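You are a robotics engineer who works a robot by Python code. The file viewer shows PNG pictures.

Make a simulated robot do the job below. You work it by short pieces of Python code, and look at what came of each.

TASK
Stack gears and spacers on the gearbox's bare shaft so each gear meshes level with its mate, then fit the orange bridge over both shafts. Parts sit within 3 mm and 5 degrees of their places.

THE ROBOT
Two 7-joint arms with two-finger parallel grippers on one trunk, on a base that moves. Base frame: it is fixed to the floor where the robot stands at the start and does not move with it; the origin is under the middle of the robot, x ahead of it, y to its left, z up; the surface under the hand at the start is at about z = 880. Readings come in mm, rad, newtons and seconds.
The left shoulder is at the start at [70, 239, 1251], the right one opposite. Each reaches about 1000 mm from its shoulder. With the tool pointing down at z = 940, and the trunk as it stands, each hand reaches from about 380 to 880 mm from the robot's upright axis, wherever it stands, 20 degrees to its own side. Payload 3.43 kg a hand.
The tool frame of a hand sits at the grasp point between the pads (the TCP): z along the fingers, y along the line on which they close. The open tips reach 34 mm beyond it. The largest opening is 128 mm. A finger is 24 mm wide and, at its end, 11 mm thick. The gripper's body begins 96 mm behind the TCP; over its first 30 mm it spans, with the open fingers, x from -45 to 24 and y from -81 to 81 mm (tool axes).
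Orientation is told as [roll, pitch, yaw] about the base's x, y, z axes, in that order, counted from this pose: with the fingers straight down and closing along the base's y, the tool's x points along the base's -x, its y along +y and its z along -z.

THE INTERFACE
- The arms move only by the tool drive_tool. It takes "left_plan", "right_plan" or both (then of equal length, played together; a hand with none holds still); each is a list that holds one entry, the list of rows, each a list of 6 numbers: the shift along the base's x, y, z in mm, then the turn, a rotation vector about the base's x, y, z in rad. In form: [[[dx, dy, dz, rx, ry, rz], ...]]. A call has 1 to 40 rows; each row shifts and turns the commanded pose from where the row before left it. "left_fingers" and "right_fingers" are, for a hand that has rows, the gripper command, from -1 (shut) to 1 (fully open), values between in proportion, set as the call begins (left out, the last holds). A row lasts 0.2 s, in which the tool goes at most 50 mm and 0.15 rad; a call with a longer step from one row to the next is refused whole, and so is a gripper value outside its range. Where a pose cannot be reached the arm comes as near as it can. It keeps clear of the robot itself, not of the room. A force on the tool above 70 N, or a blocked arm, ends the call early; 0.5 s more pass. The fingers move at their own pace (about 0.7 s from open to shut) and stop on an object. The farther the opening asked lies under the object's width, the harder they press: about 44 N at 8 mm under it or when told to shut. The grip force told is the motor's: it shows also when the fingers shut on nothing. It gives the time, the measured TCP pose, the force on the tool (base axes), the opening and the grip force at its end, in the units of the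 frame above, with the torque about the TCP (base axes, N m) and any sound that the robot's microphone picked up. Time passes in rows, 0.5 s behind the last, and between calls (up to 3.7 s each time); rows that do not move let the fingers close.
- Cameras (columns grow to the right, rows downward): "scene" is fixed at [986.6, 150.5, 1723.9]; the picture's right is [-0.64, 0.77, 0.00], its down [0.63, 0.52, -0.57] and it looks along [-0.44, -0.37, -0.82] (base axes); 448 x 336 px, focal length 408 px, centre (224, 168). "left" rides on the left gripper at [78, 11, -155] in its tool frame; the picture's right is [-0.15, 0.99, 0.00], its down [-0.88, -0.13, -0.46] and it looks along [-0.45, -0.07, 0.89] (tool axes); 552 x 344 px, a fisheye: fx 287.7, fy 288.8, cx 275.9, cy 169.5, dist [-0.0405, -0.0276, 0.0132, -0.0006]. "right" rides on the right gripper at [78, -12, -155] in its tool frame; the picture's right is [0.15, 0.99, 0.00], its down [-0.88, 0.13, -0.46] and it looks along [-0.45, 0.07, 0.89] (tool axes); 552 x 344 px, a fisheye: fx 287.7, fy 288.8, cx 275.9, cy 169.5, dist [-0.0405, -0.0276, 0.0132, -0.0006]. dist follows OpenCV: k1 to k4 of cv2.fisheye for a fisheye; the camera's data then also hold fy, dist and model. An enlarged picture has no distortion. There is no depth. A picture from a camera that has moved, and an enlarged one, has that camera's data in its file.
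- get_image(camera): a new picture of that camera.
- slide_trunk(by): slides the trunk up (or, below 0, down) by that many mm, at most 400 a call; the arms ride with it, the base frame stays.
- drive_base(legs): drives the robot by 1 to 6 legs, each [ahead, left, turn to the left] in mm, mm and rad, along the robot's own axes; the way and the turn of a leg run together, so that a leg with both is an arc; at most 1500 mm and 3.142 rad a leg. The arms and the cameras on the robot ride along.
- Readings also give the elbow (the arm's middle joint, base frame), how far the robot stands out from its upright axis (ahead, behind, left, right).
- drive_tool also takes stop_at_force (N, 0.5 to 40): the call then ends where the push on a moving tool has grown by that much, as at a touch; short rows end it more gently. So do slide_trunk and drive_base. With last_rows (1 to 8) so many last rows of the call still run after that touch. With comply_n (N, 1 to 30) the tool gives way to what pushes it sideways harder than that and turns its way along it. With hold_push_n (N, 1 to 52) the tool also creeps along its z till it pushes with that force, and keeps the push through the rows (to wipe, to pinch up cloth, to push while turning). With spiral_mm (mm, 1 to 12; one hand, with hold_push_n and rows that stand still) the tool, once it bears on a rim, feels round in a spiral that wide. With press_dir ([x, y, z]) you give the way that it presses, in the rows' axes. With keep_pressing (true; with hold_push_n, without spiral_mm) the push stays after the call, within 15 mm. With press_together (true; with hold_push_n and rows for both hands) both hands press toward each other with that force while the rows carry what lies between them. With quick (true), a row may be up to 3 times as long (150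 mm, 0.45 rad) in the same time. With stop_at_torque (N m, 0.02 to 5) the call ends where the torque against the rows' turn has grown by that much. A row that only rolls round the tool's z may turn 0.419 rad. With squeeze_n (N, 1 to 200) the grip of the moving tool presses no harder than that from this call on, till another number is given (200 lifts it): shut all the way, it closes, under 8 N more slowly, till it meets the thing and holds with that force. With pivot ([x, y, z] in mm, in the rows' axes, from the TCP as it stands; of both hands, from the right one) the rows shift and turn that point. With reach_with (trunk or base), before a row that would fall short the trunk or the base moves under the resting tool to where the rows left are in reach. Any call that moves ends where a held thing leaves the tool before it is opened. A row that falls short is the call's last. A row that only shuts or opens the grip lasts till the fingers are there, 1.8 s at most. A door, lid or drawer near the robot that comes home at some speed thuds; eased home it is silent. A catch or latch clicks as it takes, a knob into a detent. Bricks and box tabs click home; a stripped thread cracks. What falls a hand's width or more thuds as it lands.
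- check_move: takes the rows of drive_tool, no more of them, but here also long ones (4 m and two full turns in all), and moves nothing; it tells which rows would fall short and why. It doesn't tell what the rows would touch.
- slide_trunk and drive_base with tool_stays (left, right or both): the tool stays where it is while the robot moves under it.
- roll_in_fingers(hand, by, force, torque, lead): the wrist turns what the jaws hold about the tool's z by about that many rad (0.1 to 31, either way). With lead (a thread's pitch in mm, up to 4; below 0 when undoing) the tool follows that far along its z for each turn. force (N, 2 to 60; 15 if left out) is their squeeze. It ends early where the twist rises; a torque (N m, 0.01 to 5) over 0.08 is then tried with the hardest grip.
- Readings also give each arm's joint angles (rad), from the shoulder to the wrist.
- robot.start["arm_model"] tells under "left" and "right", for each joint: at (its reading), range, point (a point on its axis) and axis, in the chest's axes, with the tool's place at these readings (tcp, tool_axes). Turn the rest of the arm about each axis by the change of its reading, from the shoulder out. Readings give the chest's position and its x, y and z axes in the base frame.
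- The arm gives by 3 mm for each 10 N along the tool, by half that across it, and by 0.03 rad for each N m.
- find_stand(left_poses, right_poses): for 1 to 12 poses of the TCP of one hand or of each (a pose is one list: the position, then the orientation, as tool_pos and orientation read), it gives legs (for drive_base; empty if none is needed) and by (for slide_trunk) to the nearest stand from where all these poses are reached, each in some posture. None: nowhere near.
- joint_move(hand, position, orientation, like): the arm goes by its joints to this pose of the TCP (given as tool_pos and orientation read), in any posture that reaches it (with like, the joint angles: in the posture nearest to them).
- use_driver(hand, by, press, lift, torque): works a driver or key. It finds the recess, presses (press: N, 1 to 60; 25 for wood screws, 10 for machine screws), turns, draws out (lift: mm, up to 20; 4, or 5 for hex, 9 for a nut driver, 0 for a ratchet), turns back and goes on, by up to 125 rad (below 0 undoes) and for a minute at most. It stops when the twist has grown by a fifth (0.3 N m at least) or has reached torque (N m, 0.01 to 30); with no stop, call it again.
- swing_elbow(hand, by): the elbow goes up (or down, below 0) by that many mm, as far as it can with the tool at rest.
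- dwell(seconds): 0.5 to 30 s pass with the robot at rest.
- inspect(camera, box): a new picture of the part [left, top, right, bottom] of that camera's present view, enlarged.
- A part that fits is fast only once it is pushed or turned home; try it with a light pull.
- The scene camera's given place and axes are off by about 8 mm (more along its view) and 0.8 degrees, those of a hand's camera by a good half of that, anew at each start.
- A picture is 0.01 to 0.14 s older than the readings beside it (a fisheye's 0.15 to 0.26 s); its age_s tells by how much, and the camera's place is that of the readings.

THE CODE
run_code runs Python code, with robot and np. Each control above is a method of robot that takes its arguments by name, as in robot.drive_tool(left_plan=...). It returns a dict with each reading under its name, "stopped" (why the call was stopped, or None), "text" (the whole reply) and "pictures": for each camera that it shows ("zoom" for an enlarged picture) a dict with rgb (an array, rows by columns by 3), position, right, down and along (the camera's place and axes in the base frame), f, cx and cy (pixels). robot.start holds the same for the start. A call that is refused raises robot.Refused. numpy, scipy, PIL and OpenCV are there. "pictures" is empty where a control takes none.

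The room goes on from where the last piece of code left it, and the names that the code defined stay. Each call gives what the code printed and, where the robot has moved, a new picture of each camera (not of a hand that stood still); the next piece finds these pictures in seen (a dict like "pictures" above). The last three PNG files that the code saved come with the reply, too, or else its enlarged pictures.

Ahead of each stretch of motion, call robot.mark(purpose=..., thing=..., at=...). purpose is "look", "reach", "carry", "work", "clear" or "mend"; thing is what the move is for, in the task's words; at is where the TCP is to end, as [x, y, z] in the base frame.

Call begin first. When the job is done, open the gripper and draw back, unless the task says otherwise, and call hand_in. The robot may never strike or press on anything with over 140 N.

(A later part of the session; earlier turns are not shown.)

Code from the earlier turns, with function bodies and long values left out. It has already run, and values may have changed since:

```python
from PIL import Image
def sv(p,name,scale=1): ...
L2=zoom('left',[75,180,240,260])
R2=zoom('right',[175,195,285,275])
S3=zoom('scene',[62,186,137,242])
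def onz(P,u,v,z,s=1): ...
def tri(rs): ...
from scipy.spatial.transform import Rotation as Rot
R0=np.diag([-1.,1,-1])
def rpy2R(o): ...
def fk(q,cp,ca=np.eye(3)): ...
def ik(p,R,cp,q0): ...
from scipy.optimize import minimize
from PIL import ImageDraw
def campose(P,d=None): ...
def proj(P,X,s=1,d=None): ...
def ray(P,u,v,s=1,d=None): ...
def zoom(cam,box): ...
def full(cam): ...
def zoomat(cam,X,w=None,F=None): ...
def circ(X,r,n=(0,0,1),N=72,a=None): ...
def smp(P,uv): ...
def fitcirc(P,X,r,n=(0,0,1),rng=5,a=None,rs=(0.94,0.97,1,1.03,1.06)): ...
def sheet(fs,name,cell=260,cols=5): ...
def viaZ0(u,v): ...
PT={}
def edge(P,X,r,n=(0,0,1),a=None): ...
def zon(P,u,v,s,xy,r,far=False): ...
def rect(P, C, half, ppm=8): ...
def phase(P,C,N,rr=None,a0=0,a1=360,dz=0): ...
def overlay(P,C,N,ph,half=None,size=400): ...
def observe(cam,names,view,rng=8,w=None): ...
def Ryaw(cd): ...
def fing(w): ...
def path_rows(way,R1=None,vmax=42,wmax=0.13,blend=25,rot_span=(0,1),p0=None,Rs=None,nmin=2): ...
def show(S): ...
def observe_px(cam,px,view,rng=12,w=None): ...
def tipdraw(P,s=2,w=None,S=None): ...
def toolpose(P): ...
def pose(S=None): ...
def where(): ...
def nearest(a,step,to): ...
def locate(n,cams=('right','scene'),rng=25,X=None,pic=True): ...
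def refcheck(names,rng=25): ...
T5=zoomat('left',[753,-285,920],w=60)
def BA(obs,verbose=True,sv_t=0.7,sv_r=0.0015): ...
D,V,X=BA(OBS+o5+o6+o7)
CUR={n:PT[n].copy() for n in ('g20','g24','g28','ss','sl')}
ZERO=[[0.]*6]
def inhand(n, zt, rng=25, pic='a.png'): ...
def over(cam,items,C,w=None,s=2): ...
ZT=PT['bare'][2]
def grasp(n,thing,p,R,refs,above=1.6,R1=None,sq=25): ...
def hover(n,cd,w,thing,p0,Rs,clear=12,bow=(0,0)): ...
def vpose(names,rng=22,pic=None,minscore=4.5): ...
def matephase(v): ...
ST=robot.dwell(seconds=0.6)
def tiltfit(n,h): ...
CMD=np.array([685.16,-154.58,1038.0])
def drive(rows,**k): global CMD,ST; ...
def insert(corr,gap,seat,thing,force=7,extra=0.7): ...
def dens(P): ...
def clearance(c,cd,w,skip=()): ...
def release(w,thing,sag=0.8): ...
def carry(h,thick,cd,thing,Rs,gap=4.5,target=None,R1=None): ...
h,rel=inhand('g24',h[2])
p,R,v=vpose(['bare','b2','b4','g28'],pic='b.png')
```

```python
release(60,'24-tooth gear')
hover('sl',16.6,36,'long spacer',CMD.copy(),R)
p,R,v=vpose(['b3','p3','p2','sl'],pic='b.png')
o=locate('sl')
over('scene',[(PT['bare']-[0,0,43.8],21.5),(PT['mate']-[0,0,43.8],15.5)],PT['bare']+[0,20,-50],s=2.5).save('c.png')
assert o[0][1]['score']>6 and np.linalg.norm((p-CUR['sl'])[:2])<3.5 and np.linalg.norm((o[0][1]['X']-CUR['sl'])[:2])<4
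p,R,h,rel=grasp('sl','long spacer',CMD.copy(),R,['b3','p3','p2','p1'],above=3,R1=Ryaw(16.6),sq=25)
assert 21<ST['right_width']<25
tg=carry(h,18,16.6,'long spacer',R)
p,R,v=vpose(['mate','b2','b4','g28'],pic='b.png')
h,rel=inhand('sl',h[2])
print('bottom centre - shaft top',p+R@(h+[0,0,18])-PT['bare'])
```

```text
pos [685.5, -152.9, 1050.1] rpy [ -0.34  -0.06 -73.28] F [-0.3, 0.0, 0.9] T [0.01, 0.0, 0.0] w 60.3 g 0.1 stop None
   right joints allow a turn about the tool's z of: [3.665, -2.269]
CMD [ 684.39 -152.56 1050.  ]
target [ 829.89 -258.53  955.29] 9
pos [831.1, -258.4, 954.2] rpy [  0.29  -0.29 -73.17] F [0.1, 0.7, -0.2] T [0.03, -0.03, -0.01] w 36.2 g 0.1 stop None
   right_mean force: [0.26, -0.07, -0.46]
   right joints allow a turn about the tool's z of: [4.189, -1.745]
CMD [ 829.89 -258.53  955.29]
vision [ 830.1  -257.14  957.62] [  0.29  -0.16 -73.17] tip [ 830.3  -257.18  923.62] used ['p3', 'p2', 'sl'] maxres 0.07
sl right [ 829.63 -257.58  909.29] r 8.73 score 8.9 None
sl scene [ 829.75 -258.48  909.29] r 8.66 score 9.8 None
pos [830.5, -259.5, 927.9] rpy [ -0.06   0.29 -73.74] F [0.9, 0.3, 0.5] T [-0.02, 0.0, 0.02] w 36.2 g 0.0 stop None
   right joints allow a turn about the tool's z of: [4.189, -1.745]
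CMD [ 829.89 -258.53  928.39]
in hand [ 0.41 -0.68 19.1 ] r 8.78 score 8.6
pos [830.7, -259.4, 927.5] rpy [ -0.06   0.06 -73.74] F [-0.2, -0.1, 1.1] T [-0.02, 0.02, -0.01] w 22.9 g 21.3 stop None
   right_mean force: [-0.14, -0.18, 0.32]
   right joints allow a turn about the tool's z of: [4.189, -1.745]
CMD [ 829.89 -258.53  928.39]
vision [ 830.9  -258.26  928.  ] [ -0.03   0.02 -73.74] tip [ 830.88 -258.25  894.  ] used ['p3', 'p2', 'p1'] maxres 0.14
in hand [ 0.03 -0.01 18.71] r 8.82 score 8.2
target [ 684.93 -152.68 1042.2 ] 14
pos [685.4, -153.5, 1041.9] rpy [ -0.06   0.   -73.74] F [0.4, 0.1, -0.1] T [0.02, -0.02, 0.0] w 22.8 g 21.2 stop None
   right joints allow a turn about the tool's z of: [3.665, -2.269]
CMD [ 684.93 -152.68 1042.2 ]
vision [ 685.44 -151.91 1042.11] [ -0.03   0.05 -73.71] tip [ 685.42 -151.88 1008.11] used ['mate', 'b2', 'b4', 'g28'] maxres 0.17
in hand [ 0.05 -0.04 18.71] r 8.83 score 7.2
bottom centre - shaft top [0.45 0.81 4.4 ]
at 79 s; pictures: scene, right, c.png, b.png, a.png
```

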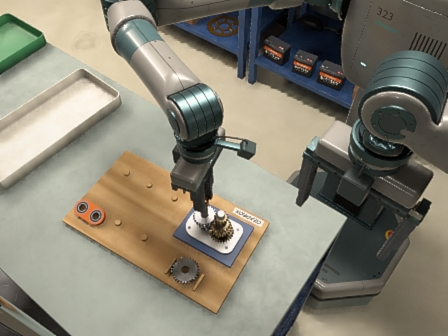

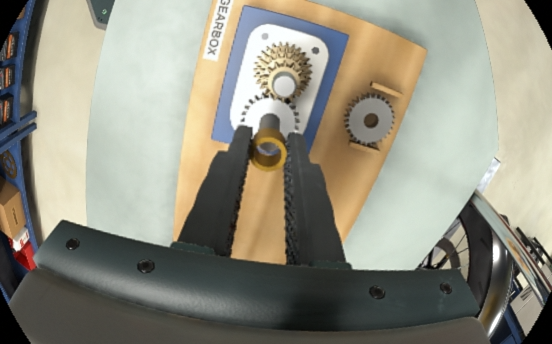

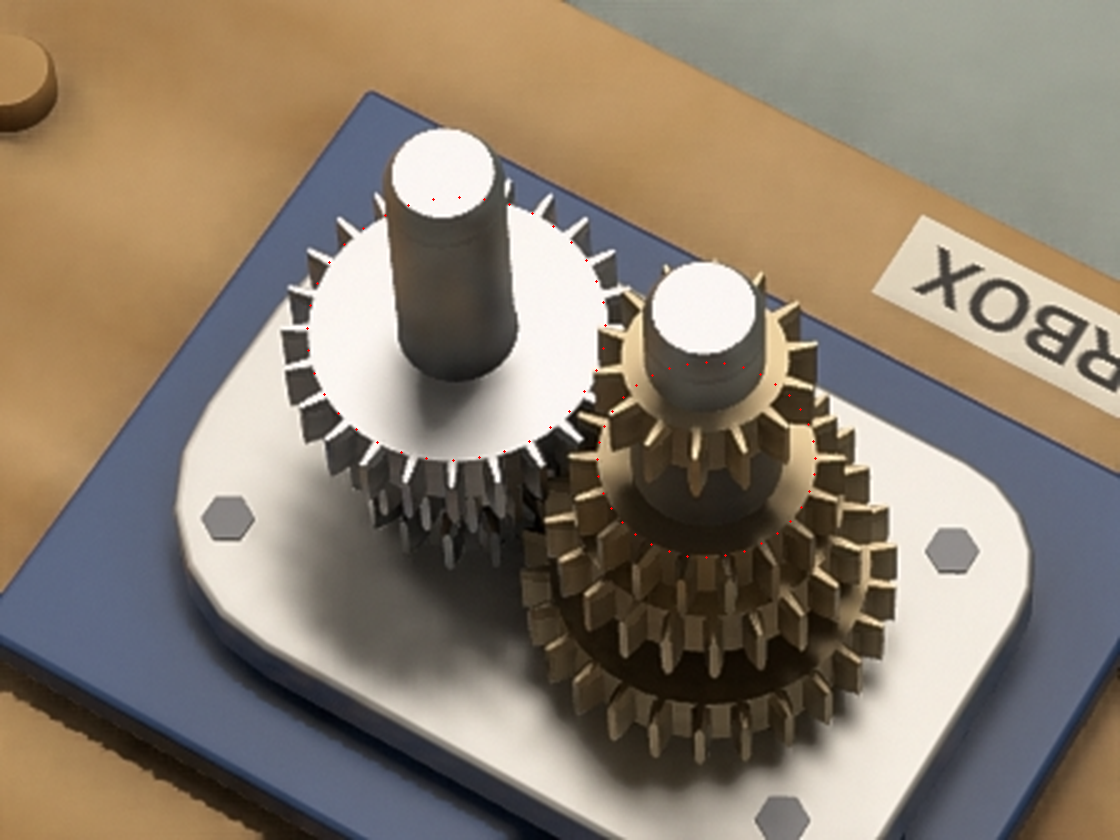

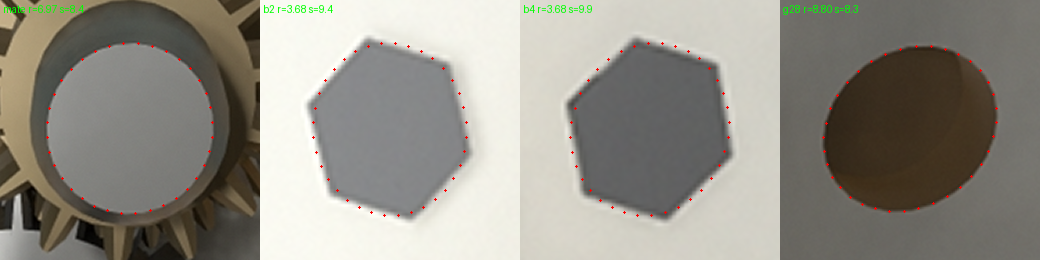

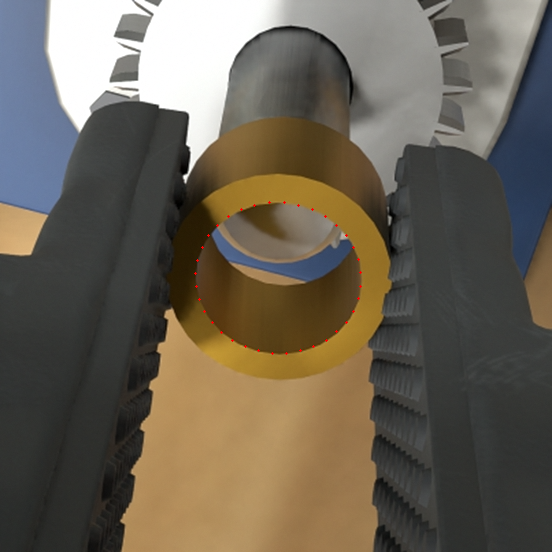

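```python
insert((-0.25,-0.45),4.4,ZT-43.8,'long spacer',extra=0.8)
p,R,v=vpose(['bare','mate','b2','b4','g28'])
e=p+R@(h+[0,0,18])-PT['bare']; print('bottom centre - shaft top',e)
assert abs(e[2]+43.8)<1.2
release(38,'long spacer')
hover('g28',13.5,70,'largest gear',CMD.copy(),R)
p,R,v=vpose(['b4','g28','p6','p5'],pic='b.png')
o=locate('g28')
over('left',[(PT['bare']-[0,0,25.8],12.2),(PT['mate'],7)],PT['bare']+[0,20,-40],w=60).save('c.png')
```

```text
seat tcp [ 684.68 -153.13  994.  ]
pos [684.8, -153.2, 994.3] rpy [ -0.06   0.   -73.74] F [-0.4, -0.3, 1.8] T [-0.01, 0.01, 0.01] w 22.8 g 21.3 stop None
   right_mean force: [0.42, -0.24, 0.93]
   right joints allow a turn about the tool's z of: [3.665, -2.269]
CMD [ 684.68 -153.13  993.2 ]
vision [ 685.09 -153.19  993.95] [ -0.04   0.06 -73.71] tip [ 685.06 -153.16  959.95] used ['bare', 'mate', 'b2', 'b4', 'g28'] maxres 0.15
bottom centre - shaft top [  0.09  -0.47 -43.75]
pos [684.9, -154.6, 1051.2] rpy [  0.11   0.17 -73.28] F [0.5, -0.4, 0.5] T [-0.04, -0.02, 0.02] w 37.8 g 0.0 stop None
   right joints allow a turn about the tool's z of: [3.665, -2.269]
CMD [ 684.68 -153.13 1050.  ]
target [ 788.83 -119.11  948.38] 8
pos [789.5, -120.7, 947.7] rpy [  0.11   0.   -75.86] F [-0.1, -0.2, 0.6] T [-0.02, -0.02, -0.02] w 70.0 g 0.1 stop None
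   right_mean force: [0.08, 0.19, -0.39]
   right joints allow a turn about the tool's z of: [3.84, -2.094]
CMD [ 788.83 -119.11  948.38]
vision [ 789.22 -119.42  948.71] [  0.11  -0.07 -75.85] tip [ 789.3  -119.45  914.71] used ['b4', 'g28', 'p6'] maxres 0.06
g28 right [ 788.43 -119.06  902.38] r 8.69 score 11.8 (np.float64(7.25), np.float64(19.0))
g28 scene [ 788.77 -119.06  902.38] r 8.71 score 10.7 (np.float64(6.88), np.float64(12.3))
at 87 s; pictures: scene, right, b.png, a.png, c.png
```

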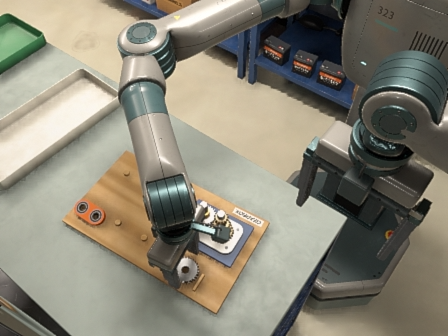

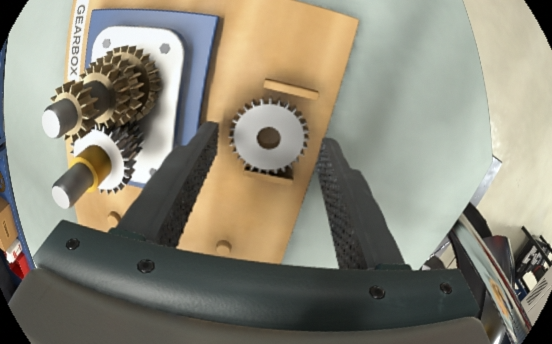

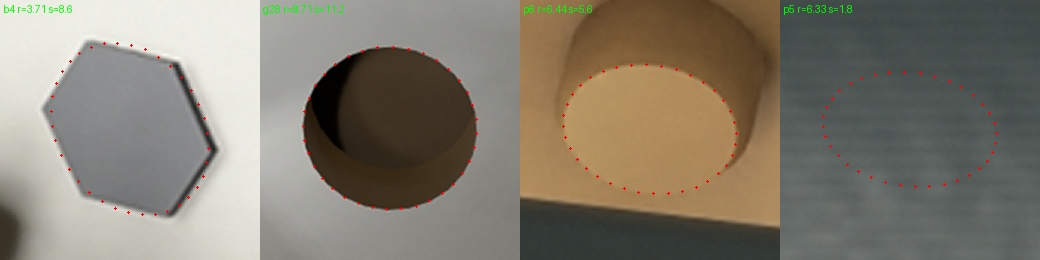

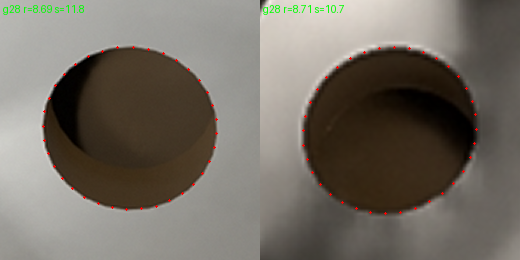

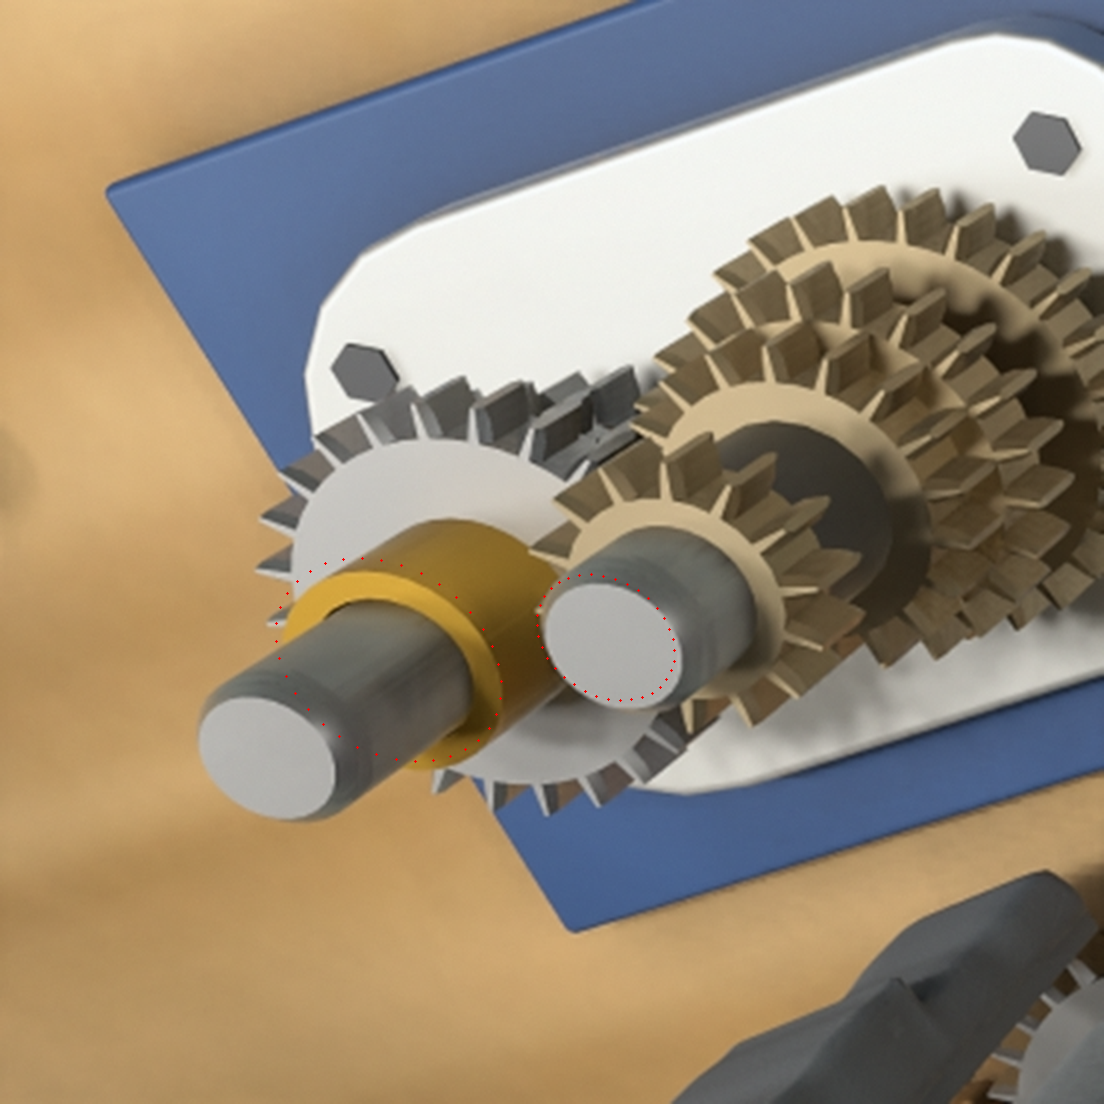

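```python
p,R,h,rel=grasp('g28','largest gear',CMD.copy(),R,['b2','b4','mate','bare'],above=2,R1=Ryaw(13.7),sq=35)
assert 55<ST['right_width']<60 and abs(rel-6.43)<2
tg=carry(h,11,15.5,'largest gear',R)
p,R,v=vpose(['mate','b2','b4','p5'],pic='b.png')
h,rel=inhand('g28',h[2]); tiltfit('g28',h)
print('bottom centre - shaft top',p+R@(h+[0,0,11])-PT['bare'])
sv(zoomat('right',PT['mate']-[0,10,30]),'c.png')
```

```text
pos [788.6, -119.7, 926.6] rpy [ -0.06  -0.06 -76.38] F [0.6, 0.3, 1.1] T [0.02, 0.03, 0.0] w 70.0 g 0.1 stop None
   right joints allow a turn about the tool's z of: [3.84, -2.094]
CMD [ 788.83 -119.11  927.39]
tooth rel 6.42 half pitch 6.43 19.2
in hand [-0.1  -0.41 25.01] r 8.77 score 11.5
pos [788.3, -119.6, 926.4] rpy [  0.06  -0.11 -76.78] F [-0.1, -0.2, 1.4] T [-0.02, -0.12, 0.01] w 58.6 g 34.5 stop None
   right_mean force: [0.3, 0.04, -0.12]
   right joints allow a turn about the tool's z of: [3.84, -2.094]
CMD [ 788.83 -119.11  927.39]
vision [ 788.98 -119.18  927.23] [ -0.1   -0.08 -76.71] tip [ 788.93 -119.24  893.23] used ['b2', 'b4', 'mate', 'bare'] maxres 0.06
tooth rel 6.84 half pitch 6.43 18.6
in hand [ 0.08 -0.06 24.84] r 8.78 score 11.5
target [ 685.   -152.71 1041.34] 13
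pos [685.3, -154.1, 1042.1] rpy [ -0.23   0.   -74.26] F [0.0, -0.2, -2.7] T [-0.01, -0.01, -0.01] w 58.6 g 34.1 stop None
   right joints allow a turn about the tool's z of: [3.665, -2.269]
CMD [ 685.   -152.71 1041.34]
vision [ 686.1  -152.48 1041.87] [ -0.23   0.16 -74.31] tip [ 685.94 -152.42 1007.87] used ['mate', 'b2', 'b4', 'p5'] maxres 0.22
tooth rel 7.61 half pitch 6.43 8.7
in hand [ 0.08 -0.05 24.84] r 8.79 score 9.8
tilt fit [-0.01 -0.05 25.05] [-0.23 -0.09] 16.94873750657182
bottom centre - shaft top [0.95 0.3  5.03]
at 93 s; pictures: scene, right, b.png, a.png, c.png
```

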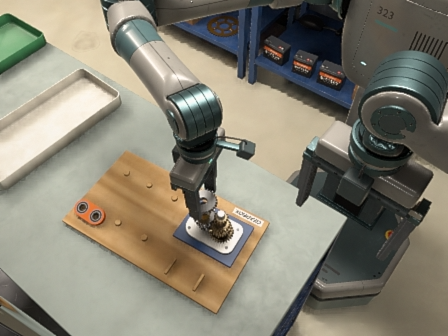

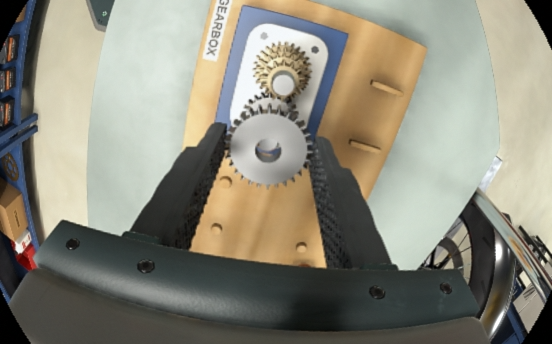

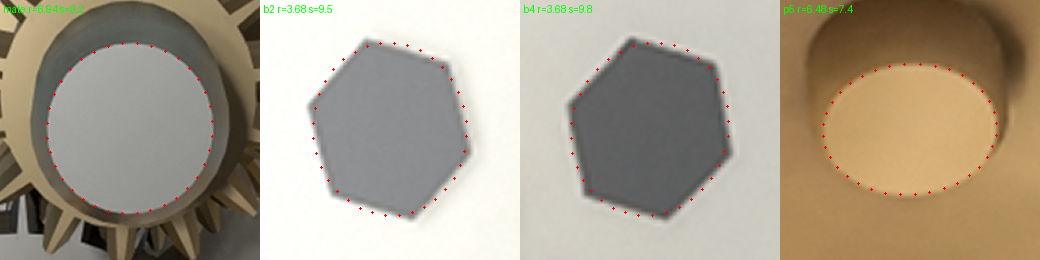

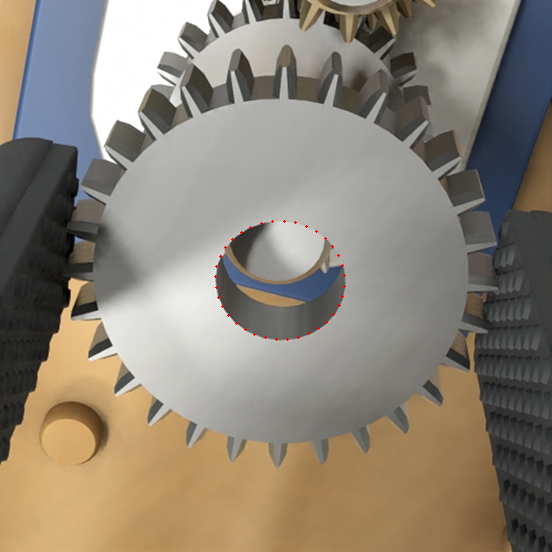

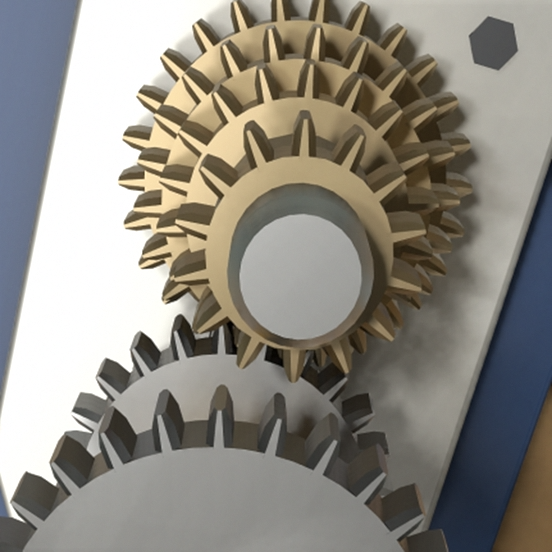

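```python
insert((-0.55,-0.2),4.7,ZT-25.8,'largest gear',extra=0.9)
p,R,v=vpose(['bare','mate','b2','b4'])
e=p+R@(h+[0,0,11])-PT['bare']; print('bottom centre - shaft top',e)
sv(zoomat('right',PT['bare']+[0,20,-15],w=130),'c.png',1.5)
Bs=zoomat('scene',[829,-385,906])
Fl=full('left'); Bl=zoomat('left',[829,-385,906],w=60)
ol=observe('left',['p1','p2','p3','b2','b4','mate','p5','p6'],'l',rng=20); print([(n,round(float(f['score']),1)) for n,f in ol])
sv(Bs,'a.png',2.5); sv(Bl,'b.png',2)
```

```text
seat tcp [ 684.45 -152.91 1010.84]
pos [684.9, -154.1, 1011.3] rpy [ -0.11   0.11 -74.26] F [0.3, 0.4, -0.7] T [0.03, 0.01, -0.01] w 58.6 g 34.4 stop None
   right_mean force: [0.29, -0.14, -1.13]
   right joints allow a turn about the tool's z of: [3.491, -2.269]
CMD [ 684.45 -152.91 1009.94]
vision [ 685.22 -152.54 1010.97] [ -0.22   0.25 -74.33] tip [ 685.05 -152.43  976.97] used ['bare', 'mate', 'b2', 'b4'] maxres 0.17
bottom centre - shaft top [  0.06   0.3  -25.87]
[('p1', 4.1), ('p2', 7.9), ('p3', 9.1), ('b2', 11.7), ('b4', 10.3), ('mate', 7.4), ('p5', 8.4), ('p6', 3.3)]
at 96 s; pictures: scene, right, c.png, a.png, b.png
```

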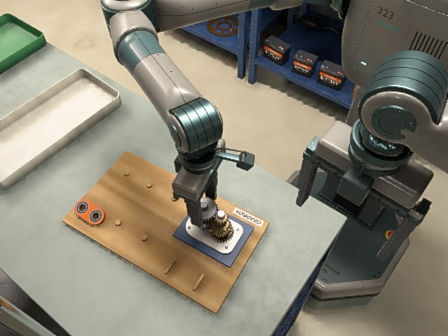

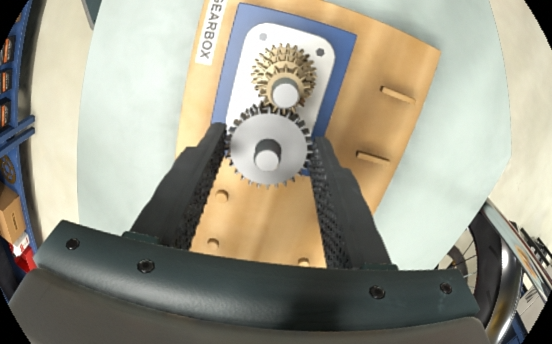

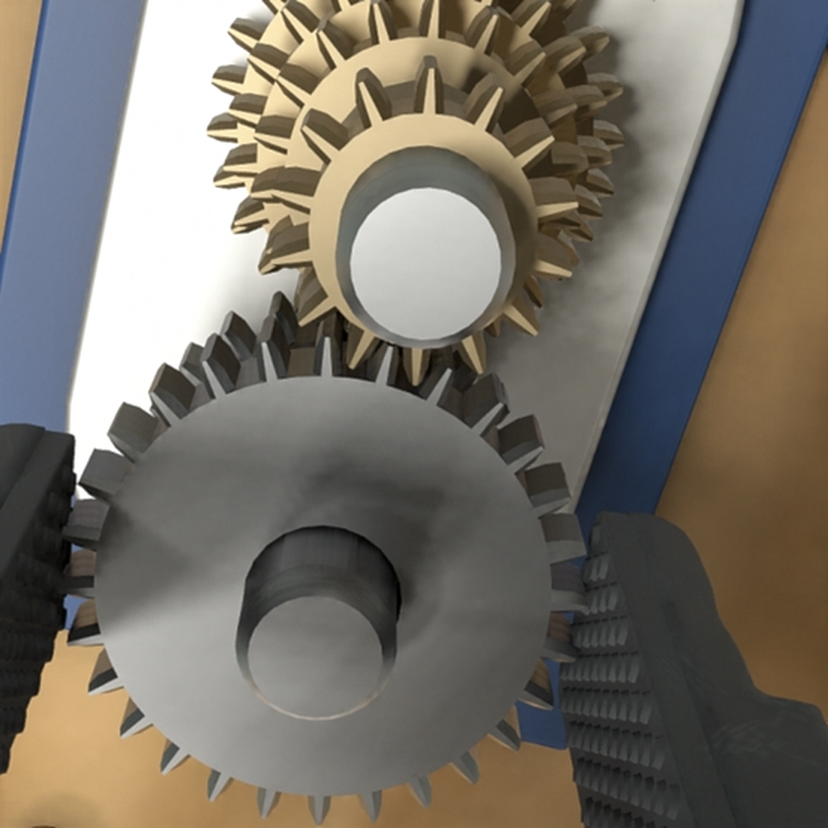

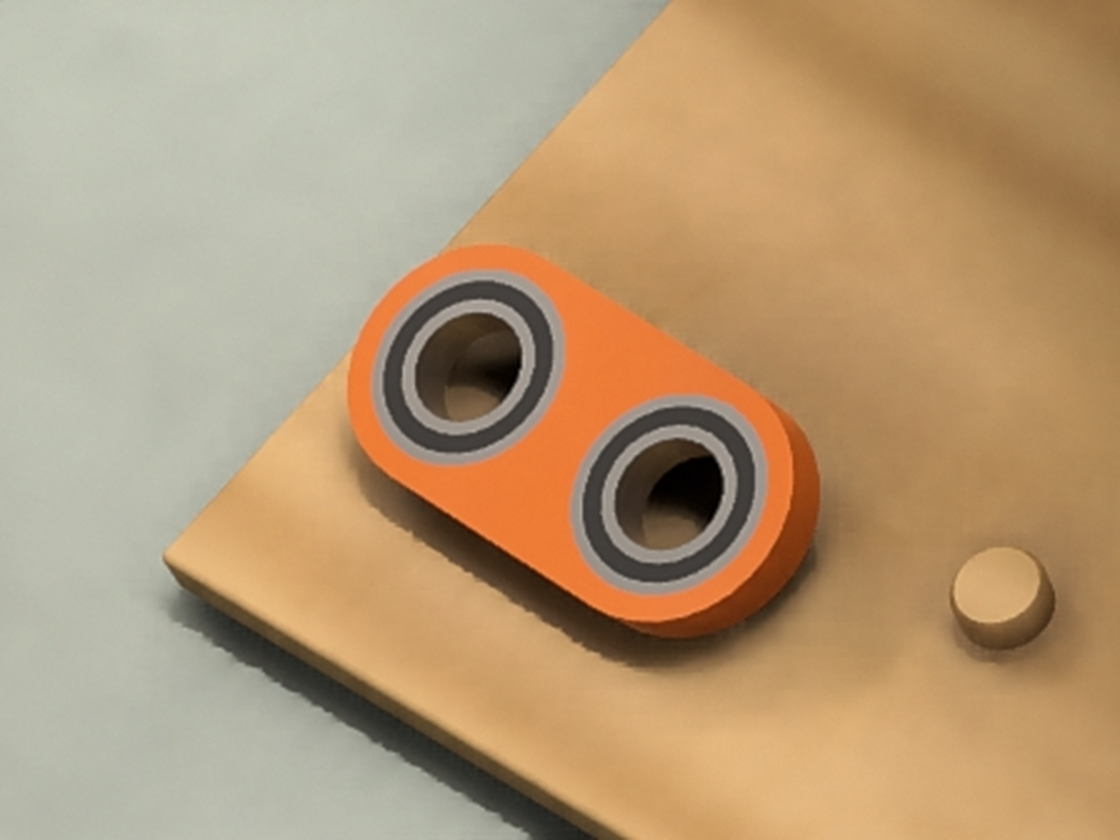

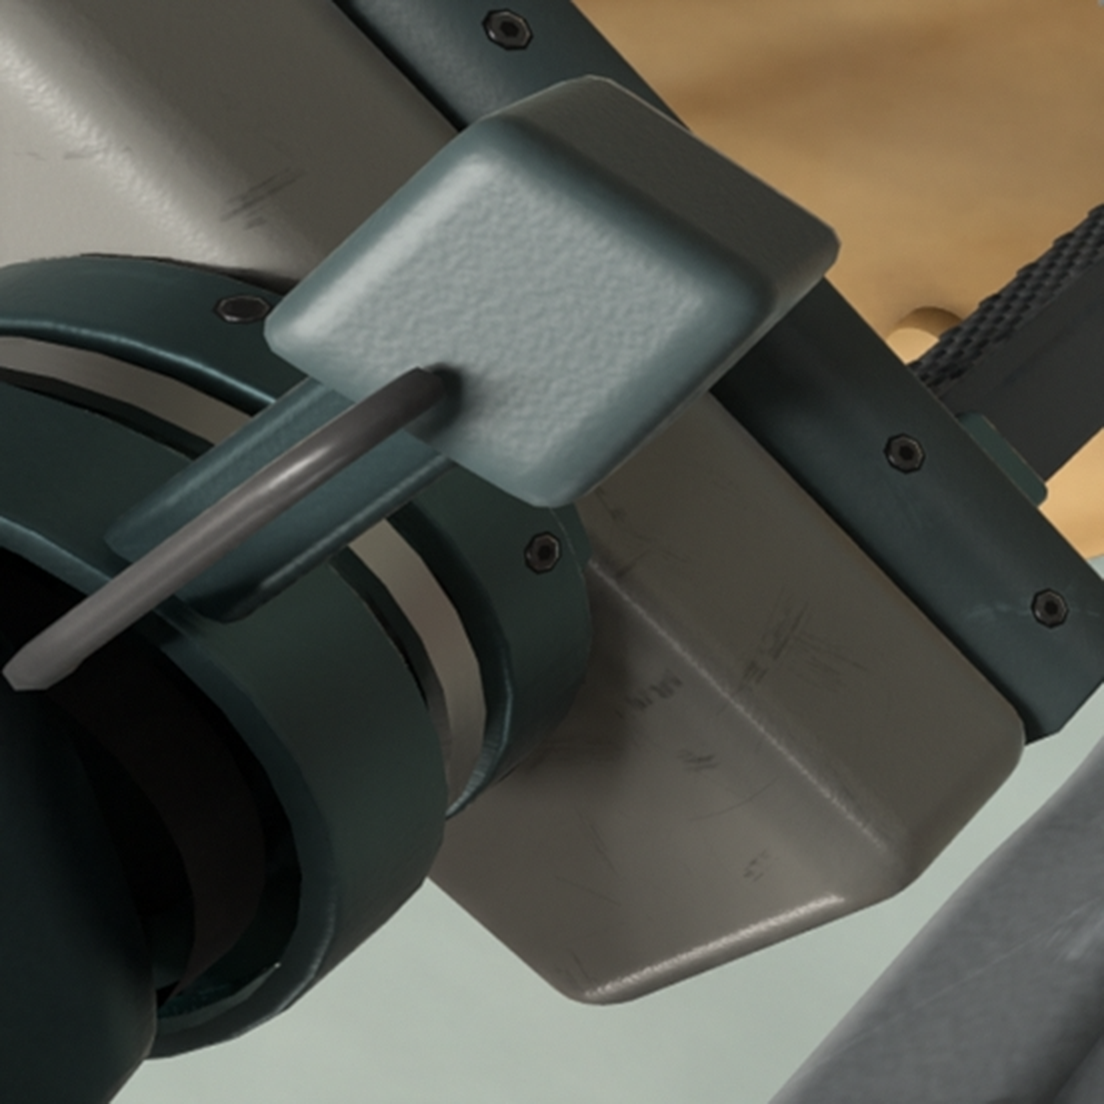

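```python
def baked(P,v):
    Q=dict(P); o,M=campose(P,v); Q['position']=o; Q['right'],Q['down'],Q['along']=M.T; return Q
VW=[Bs,baked(R2,V['right0']),baked(T5,V['left3']),baked(L2,V['left0'])]
def brR(x): return Rot.from_euler('ZXY',[x[3],x[4],x[5]],degrees=True).as_matrix()   # columns: across, along, normal
def brscore(x,views,rr):
    Rb=brR(x); return sum(edge(P,x[:3]+s*21*Rb[:,1],r,Rb[:,2],a=np.arange(120)*2*np.pi/120) for P in views for s in (-1,1) for r in rr)/len(views)/2/len(rr)
c1=tri([ray(S3,306,320,2.5),ray(VW[1],205,676,2),ray(VW[3],212,647,2)])[0]; c2=tri([ray(S3,505,449,2.5),ray(VW[1],387,681,2)])[0]; print(c1,c2)
x0=np.r_[(c1+c2)/2,6.7,-0.7,11]
rs=np.arange(8,17,0.2); print([(round(r,1),round(float(brscore(x0,VW[:1],[r])),1)) for r in rs])
def nm(f,x0,st): 
    for _ in range(2): x0=minimize(f,x0,method='Nelder-Mead',options={'initial_simplex':np.vstack([x0,x0+np.diag(st)]),'xatol':.01,'fatol':1e-5,'maxfev':1500}).x
    return x0
xb=nm(lambda x:-brscore(x,VW,x[6:]),np.r_[x0,8.8,10.9,14,15.7],[.2]*3+[.5,.5,1]+[.15]*4); print(xb,brscore(xb,VW,xb[6:])); RR=xb[6:].copy()
def brdraw(P,x,s=2,hw=20,th=11):
    Rb=brR(x); im=Image.fromarray(P['rgb']); im=im.resize((int(im.width*s),int(im.height*s)),Image.LANCZOS); d=ImageDraw.Draw(im)
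    a=np.linspace(0,np.pi,25); out=np.r_[np.c_[hw*np.cos(a),21+hw*np.sin(a),0*a],np.c_[-hw*np.cos(a),-21-hw*np.sin(a),0*a],[[sx*hw,y,0] for sx in (-1,1) for y in range(-18,19,3)]]
    pts=[x[:3]+out@Rb.T,x[:3]+(out-[0,0,th])@Rb.T]+[circ(x[:3]+sg*21*Rb[:,1],r,Rb[:,2],N=30) for sg in (-1,1) for r in (RR[0],RR[2])]
    for k,Q in enumerate(pts):
        for q in proj(P,Q,s): d.ellipse([q[0]-1,q[1]-1,q[0]+1,q[1]+1],fill=(0,0,255) if k==1 else (0,255,0))
    return im
brdraw(VW[0],xb,2.5).save('a.png');brdraw(VW[1],xb,3).crop((100,750,800,1150)).save('b.png');brdraw(VW[2],xb,3).crop((100,1150,900,1650)).save('c.png')
```

```text
[ 830.74 -405.13  906.56] [ 825.83 -363.31  906.22]
[(np.float64(8.0), 6.3), (np.float64(8.2), 7.8), (np.float64(8.4), 9.0), (np.float64(8.6), 9.8), (np.float64(8.8), 9.8), (np.float64(9.0), 9.2), (np.float64(9.2), 7.9), (np.float64(9.4), 6.3), (np.float64(9.6), 5.1), (np.float64(9.8), 4.3), (np.float64(10.0), 4.6), (np.float64(10.2), 5.8), (np.float64(10.4), 7.2), (np.float64(10.6), 8.5), (np.float64(10.8), 9.3), (np.float64(11.0), 9.3), (np.float64(11.2), 8.7), (np.float64(11.4), 7.4), (np.float64(11.6), 5.9), (np.float64(11.8), 4.3), (np.float64(12.0), 2.9), (np.float64(12.2), 2.0), (np.float64(12.4), 1.7), (np.float64(12.6), 2.0), (np.float64(12.8), 2.9), (np.float64(13.0), 4.3), (np.float64(13.2), 5.9), (np.float64(13.4), 7.4), (np.float64(13.6), 8.6), (np.float64(13.8), 9.2), (np.float64(14.0), 9.1), (np.float64(14.2), 8.4), (np.float64(14.4), 7.4), (np.float64(14.6), 6.4), (np.float64(14.8), 5.8), (np.float64(15.0), 5.7), (np.float64(15.2), 6.0), (np.float64(15.4), 6.4), (np.float64(15.6), 6.9), (np.float64(15.8), 7.2), (np.float64(16.0), 7.2), (np.float64(16.2), 6.9), (np.float64(16.4), 6.3), (np.float64(16.6), 5.6), (np.float64(16.8), 4.8)]
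[ 828.38 -384.41  906.29    6.85    0.14   16.03    8.77   10.99   14.     15.91] 7.846763785865317
at 96 s; pictures: a.png, b.png, c.png
```

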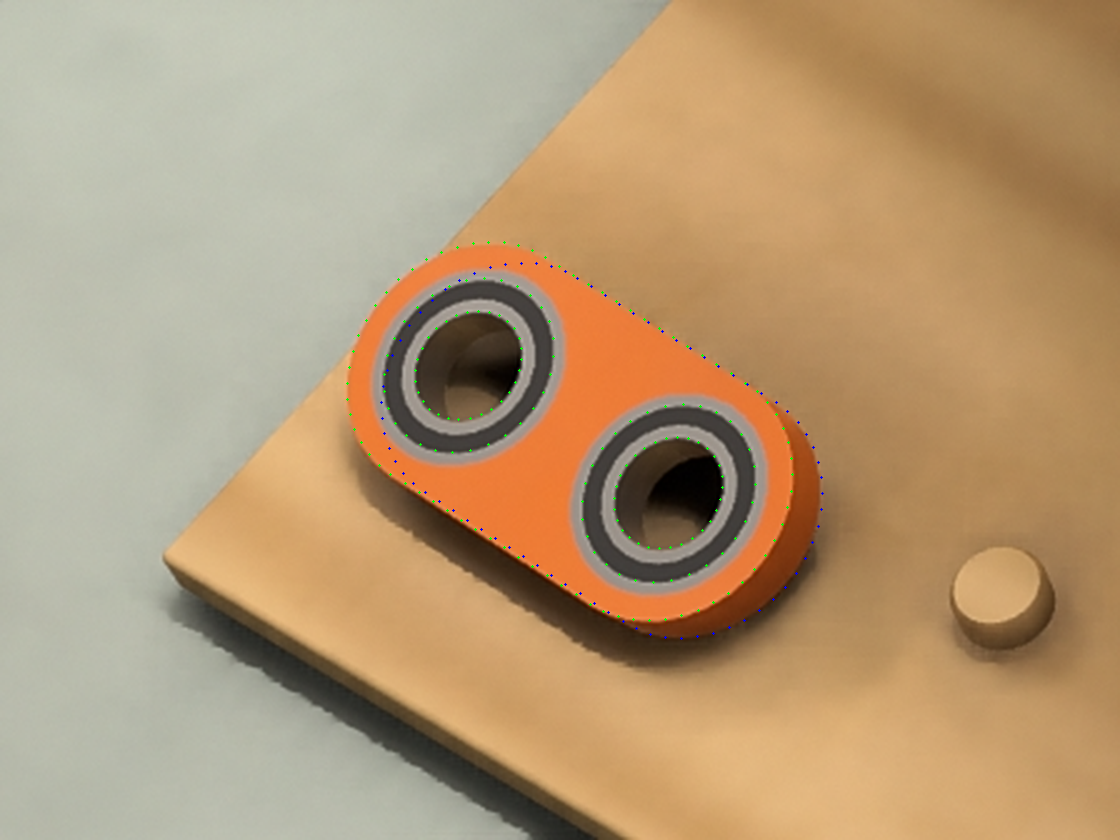

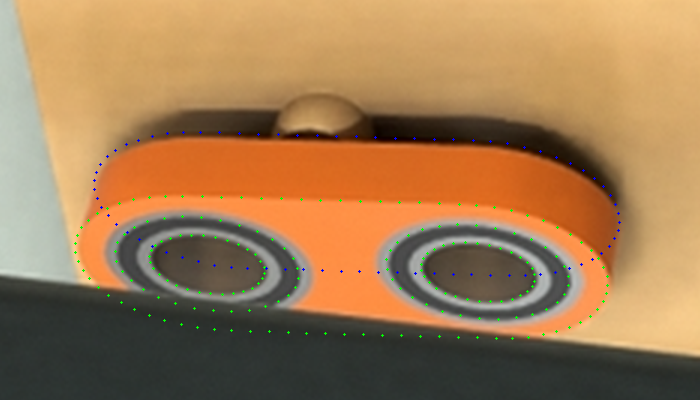

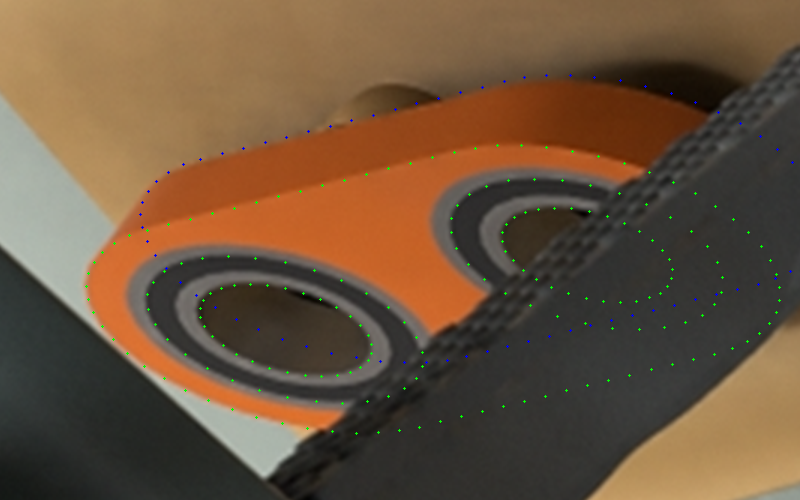

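```python
Rb=brR(xb); Rg=np.stack([Rb[:,1],Rb[:,0],-Rb[:,2]],1); print(np.linalg.det(Rg),np.degrees(Rot.from_matrix(Rg@R0).as_euler('xyz')))
pg=xb[:3]+Rb[:,2]*(34-5.4); ph_=xb[:3]+Rb[:,2]*(34+13); print(pg,ph_)
top=np.array([CMD[0],CMD[1],1050.])
rows0=path_rows([top],p0=CMD,Rs=R)
d=ph_-top; L=np.linalg.norm(d[:2])
rows1=path_rows([np.r_[top[:2]+d[:2]*95/L,1053],ph_+Rb[:,2]*25,ph_],Rg,vmax=36,blend=35,p0=top,Rs=R,rot_span=(0.1,0.95))
rows2=path_rows([pg],p0=ph_,Rs=Rg,vmax=5)
print(robot.check_move(right_plan=[rows0+rows1+rows2])['text'])
q=np.array(ST['right_joint angles'])
for P_ in (ph_+Rb[:,2]*25,ph_,pg):
    q,e=ik(P_,Rg,np.array(ST['chest position']),q); print(q,e)
```

```text
0.9999999999999999 [-16.03   0.14 -83.15]
[ 836.23 -383.54  933.78] [ 841.28 -382.97  951.46]
every row is in reach
[ 1.51  0.41 -1.58  0.52 -1.57  1.79 -1.58] 0.03884879975471593
[ 1.47  0.44 -1.58  0.58 -1.57  1.75 -1.54] 0.00169619120847404
[ 1.45  0.46 -1.58  0.62 -1.57  1.73 -1.52] 0.000886167693689585
at 96 s; pictures: scene
```

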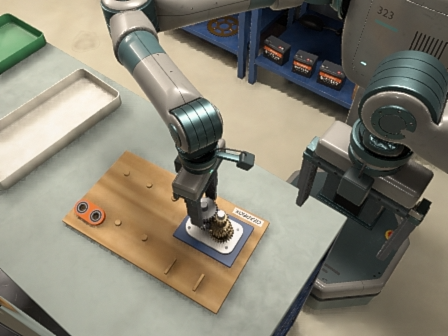

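```python
release(68,'largest gear',sag=0.5)
rows1=path_rows([np.r_[top[:2]+d[:2]*95/L,1053],ph_+Rb[:,2]*25,ph_+Rb[:,2]*4],Rg,vmax=36,blend=35,p0=CMD.copy(),Rs=R,rot_span=(0.1,0.95))
rows1+=[list(-Rb[:,2]*k)+[0,0,0] for k in (3,1)]
robot.mark(purpose='reach',thing='orange bridge',at=[float(x) for x in ph_]); drive(rows1+ZERO*2,right_fingers=fing(47))
p,R,v=vpose(['p1','p2','p3','p5'],pic='b.png')
Zb=baked(zoomat('right',xb[:3],w=150),v)
xb2=nm(lambda x:-brscore(x,[Zb],RR),xb[:6],[.2]*3+[.5,.5,1]); print(xb2,brscore(xb2,[Zb],RR))
print('bridge in tool',R.T@(xb2[:3]-p),np.degrees(Rot.from_matrix(R.T@Rg).as_rotvec()))
brdraw(Zb,xb2,2,th=10).save('a.png')
over('scene',[(PT['bare']-[0,0,14.8],25.5),(PT['mate']-[0,0,14.8],11.5)],PT['bare']+[0,20,-40],s=2.5).save('c.png')
```

```text
pos [684.5, -153.6, 1050.3] rpy [ -0.11   0.11 -74.26] F [0.9, -0.5, -0.6] T [-0.01, 0.03, -0.04] w 68.5 g 0.0 stop None
   right joints allow a turn about the tool's z of: [3.665, -2.269]
CMD [ 684.45 -152.91 1050.  ]
pos [841.6, -381.3, 950.8] rpy [-15.64   0.06 -83.02] F [-0.7, 0.7, 0.2] T [0.0, 0.0, 0.0] w 47.3 g 0.1 stop None
   right_mean force: [-0.1, 0.17, 0.13]
   right joints allow a turn about the tool's z of: [4.538, -1.396]
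CMD [ 841.28 -382.97  951.46]
vision [ 842.83 -382.    951.59] [-15.66  -0.05 -83.17] tip [ 833.72 -383.12  918.85] used ['p1', 'p2', 'p5'] maxres 0.1
[ 828.52 -384.4   906.25    7.13   -0.05   15.52] 8.934098606358832
bridge in tool [-0.64 -1.71 47.57] [ 0.37  0.17 -0.07]
at 101 s; pictures: scene, right, b.png, a.png, c.png
```

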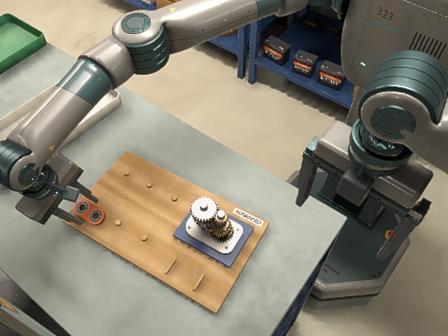

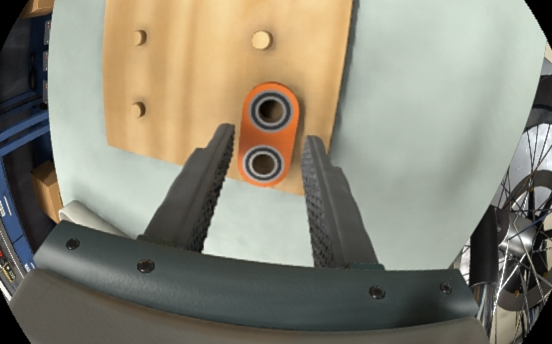

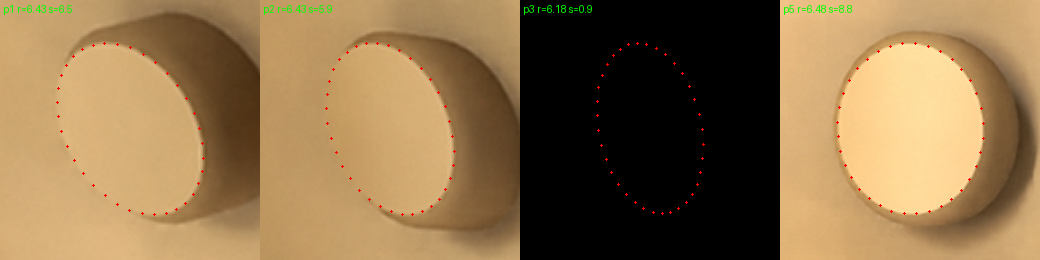

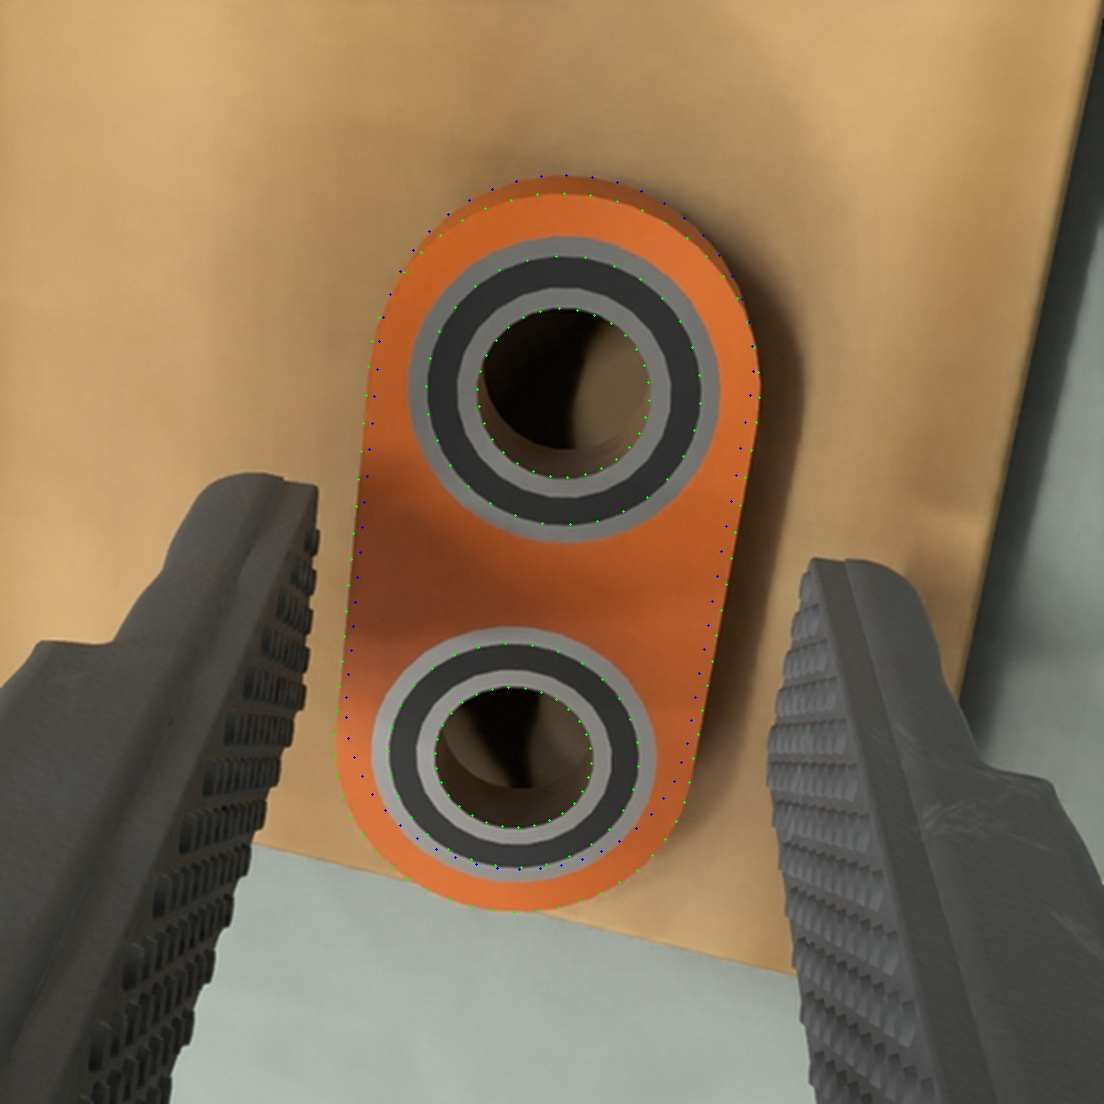

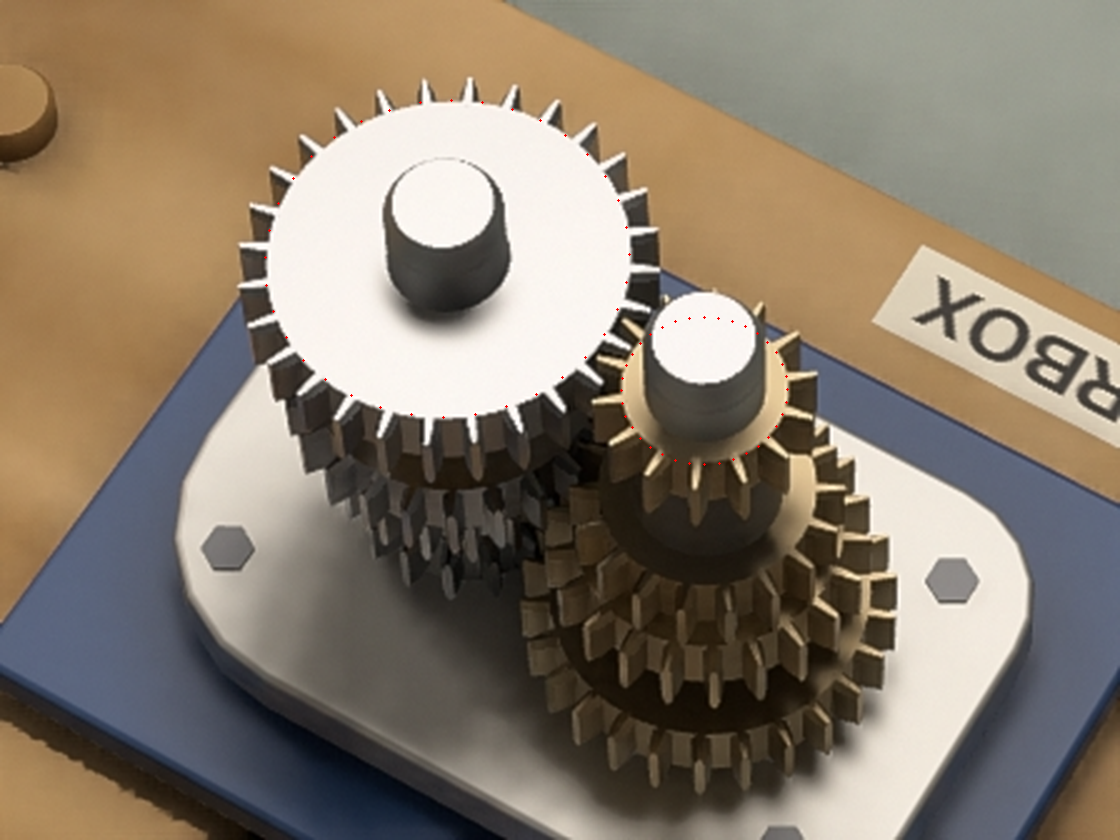

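```python
rows=[list(R@np.array(t))+[0,0,0] for t in [(-0.2,-0.9,3),(-0.2,-0.8,4.5),(0,0,4.5),(0,0,3.5),(0,0,2),(0,0,1.2)]]
robot.mark(purpose='reach',thing='orange bridge',at=[float(x) for x in pg]); drive(rows+ZERO,stop_at_force=4)
def brhand(zt,pic='a.png',x0=None):
    F=full('right'); p_,R_=toolpose(F); Z=zoomat('right',p_+R_@np.array([0,0,zt]),F=F,w=160)
    # express the picture in a tool-fixed frame: X across, Y along, Z up
    B=np.stack([R_[:,1],R_[:,0],-R_[:,2]],1); Q=dict(Z); Q['position']=B.T@(Z['position']-p_)
    for k in ('right','down','along'): Q[k]=B.T@Z[k]
    st=max(([a,b_,-zt,0,0,0] for a in np.arange(-3,3.1,0.6) for b_ in np.arange(-3,3.1,0.6)),key=lambda x:brscore(np.array(x),[Q],RR[1:3]))
    x=nm(lambda x:-brscore(x,[Q],RR),np.array(st,float),[.2,.2,.8,.5,1,1]); print('bridge in hand (across, along, up; yaw, pitch, roll)',x,round(brscore(x,[Q],RR),2))
    brdraw(Q,x,1.5,th=10).save(pic); return x
x=brhand(28.6)
if not ST['stopped'] and abs(x[0])<2.5 and -x[2]<29.8:
    drive(ZERO,right_fingers=-1,squeeze_n=40); x=brhand(-x[2]); p,R,v=vpose(['p1','p2','p5'])
```

```text
pos [836.5, -384.2, 934.4] rpy [-15.76  -0.06 -83.25] F [0.4, 0.4, 0.0] T [0.02, 0.03, -0.02] w 47.3 g 0.1 stop None
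   right joints allow a turn about the tool's z of: [4.538, -1.396]
CMD [ 834.7  -384.18  933.92]
bridge in hand (across, along, up; yaw, pitch, roll) [  0.69  -0.4  -30.8    0.3   -0.07  -0.18] 8.98
at 103 s; pictures: scene, right, a.png
```

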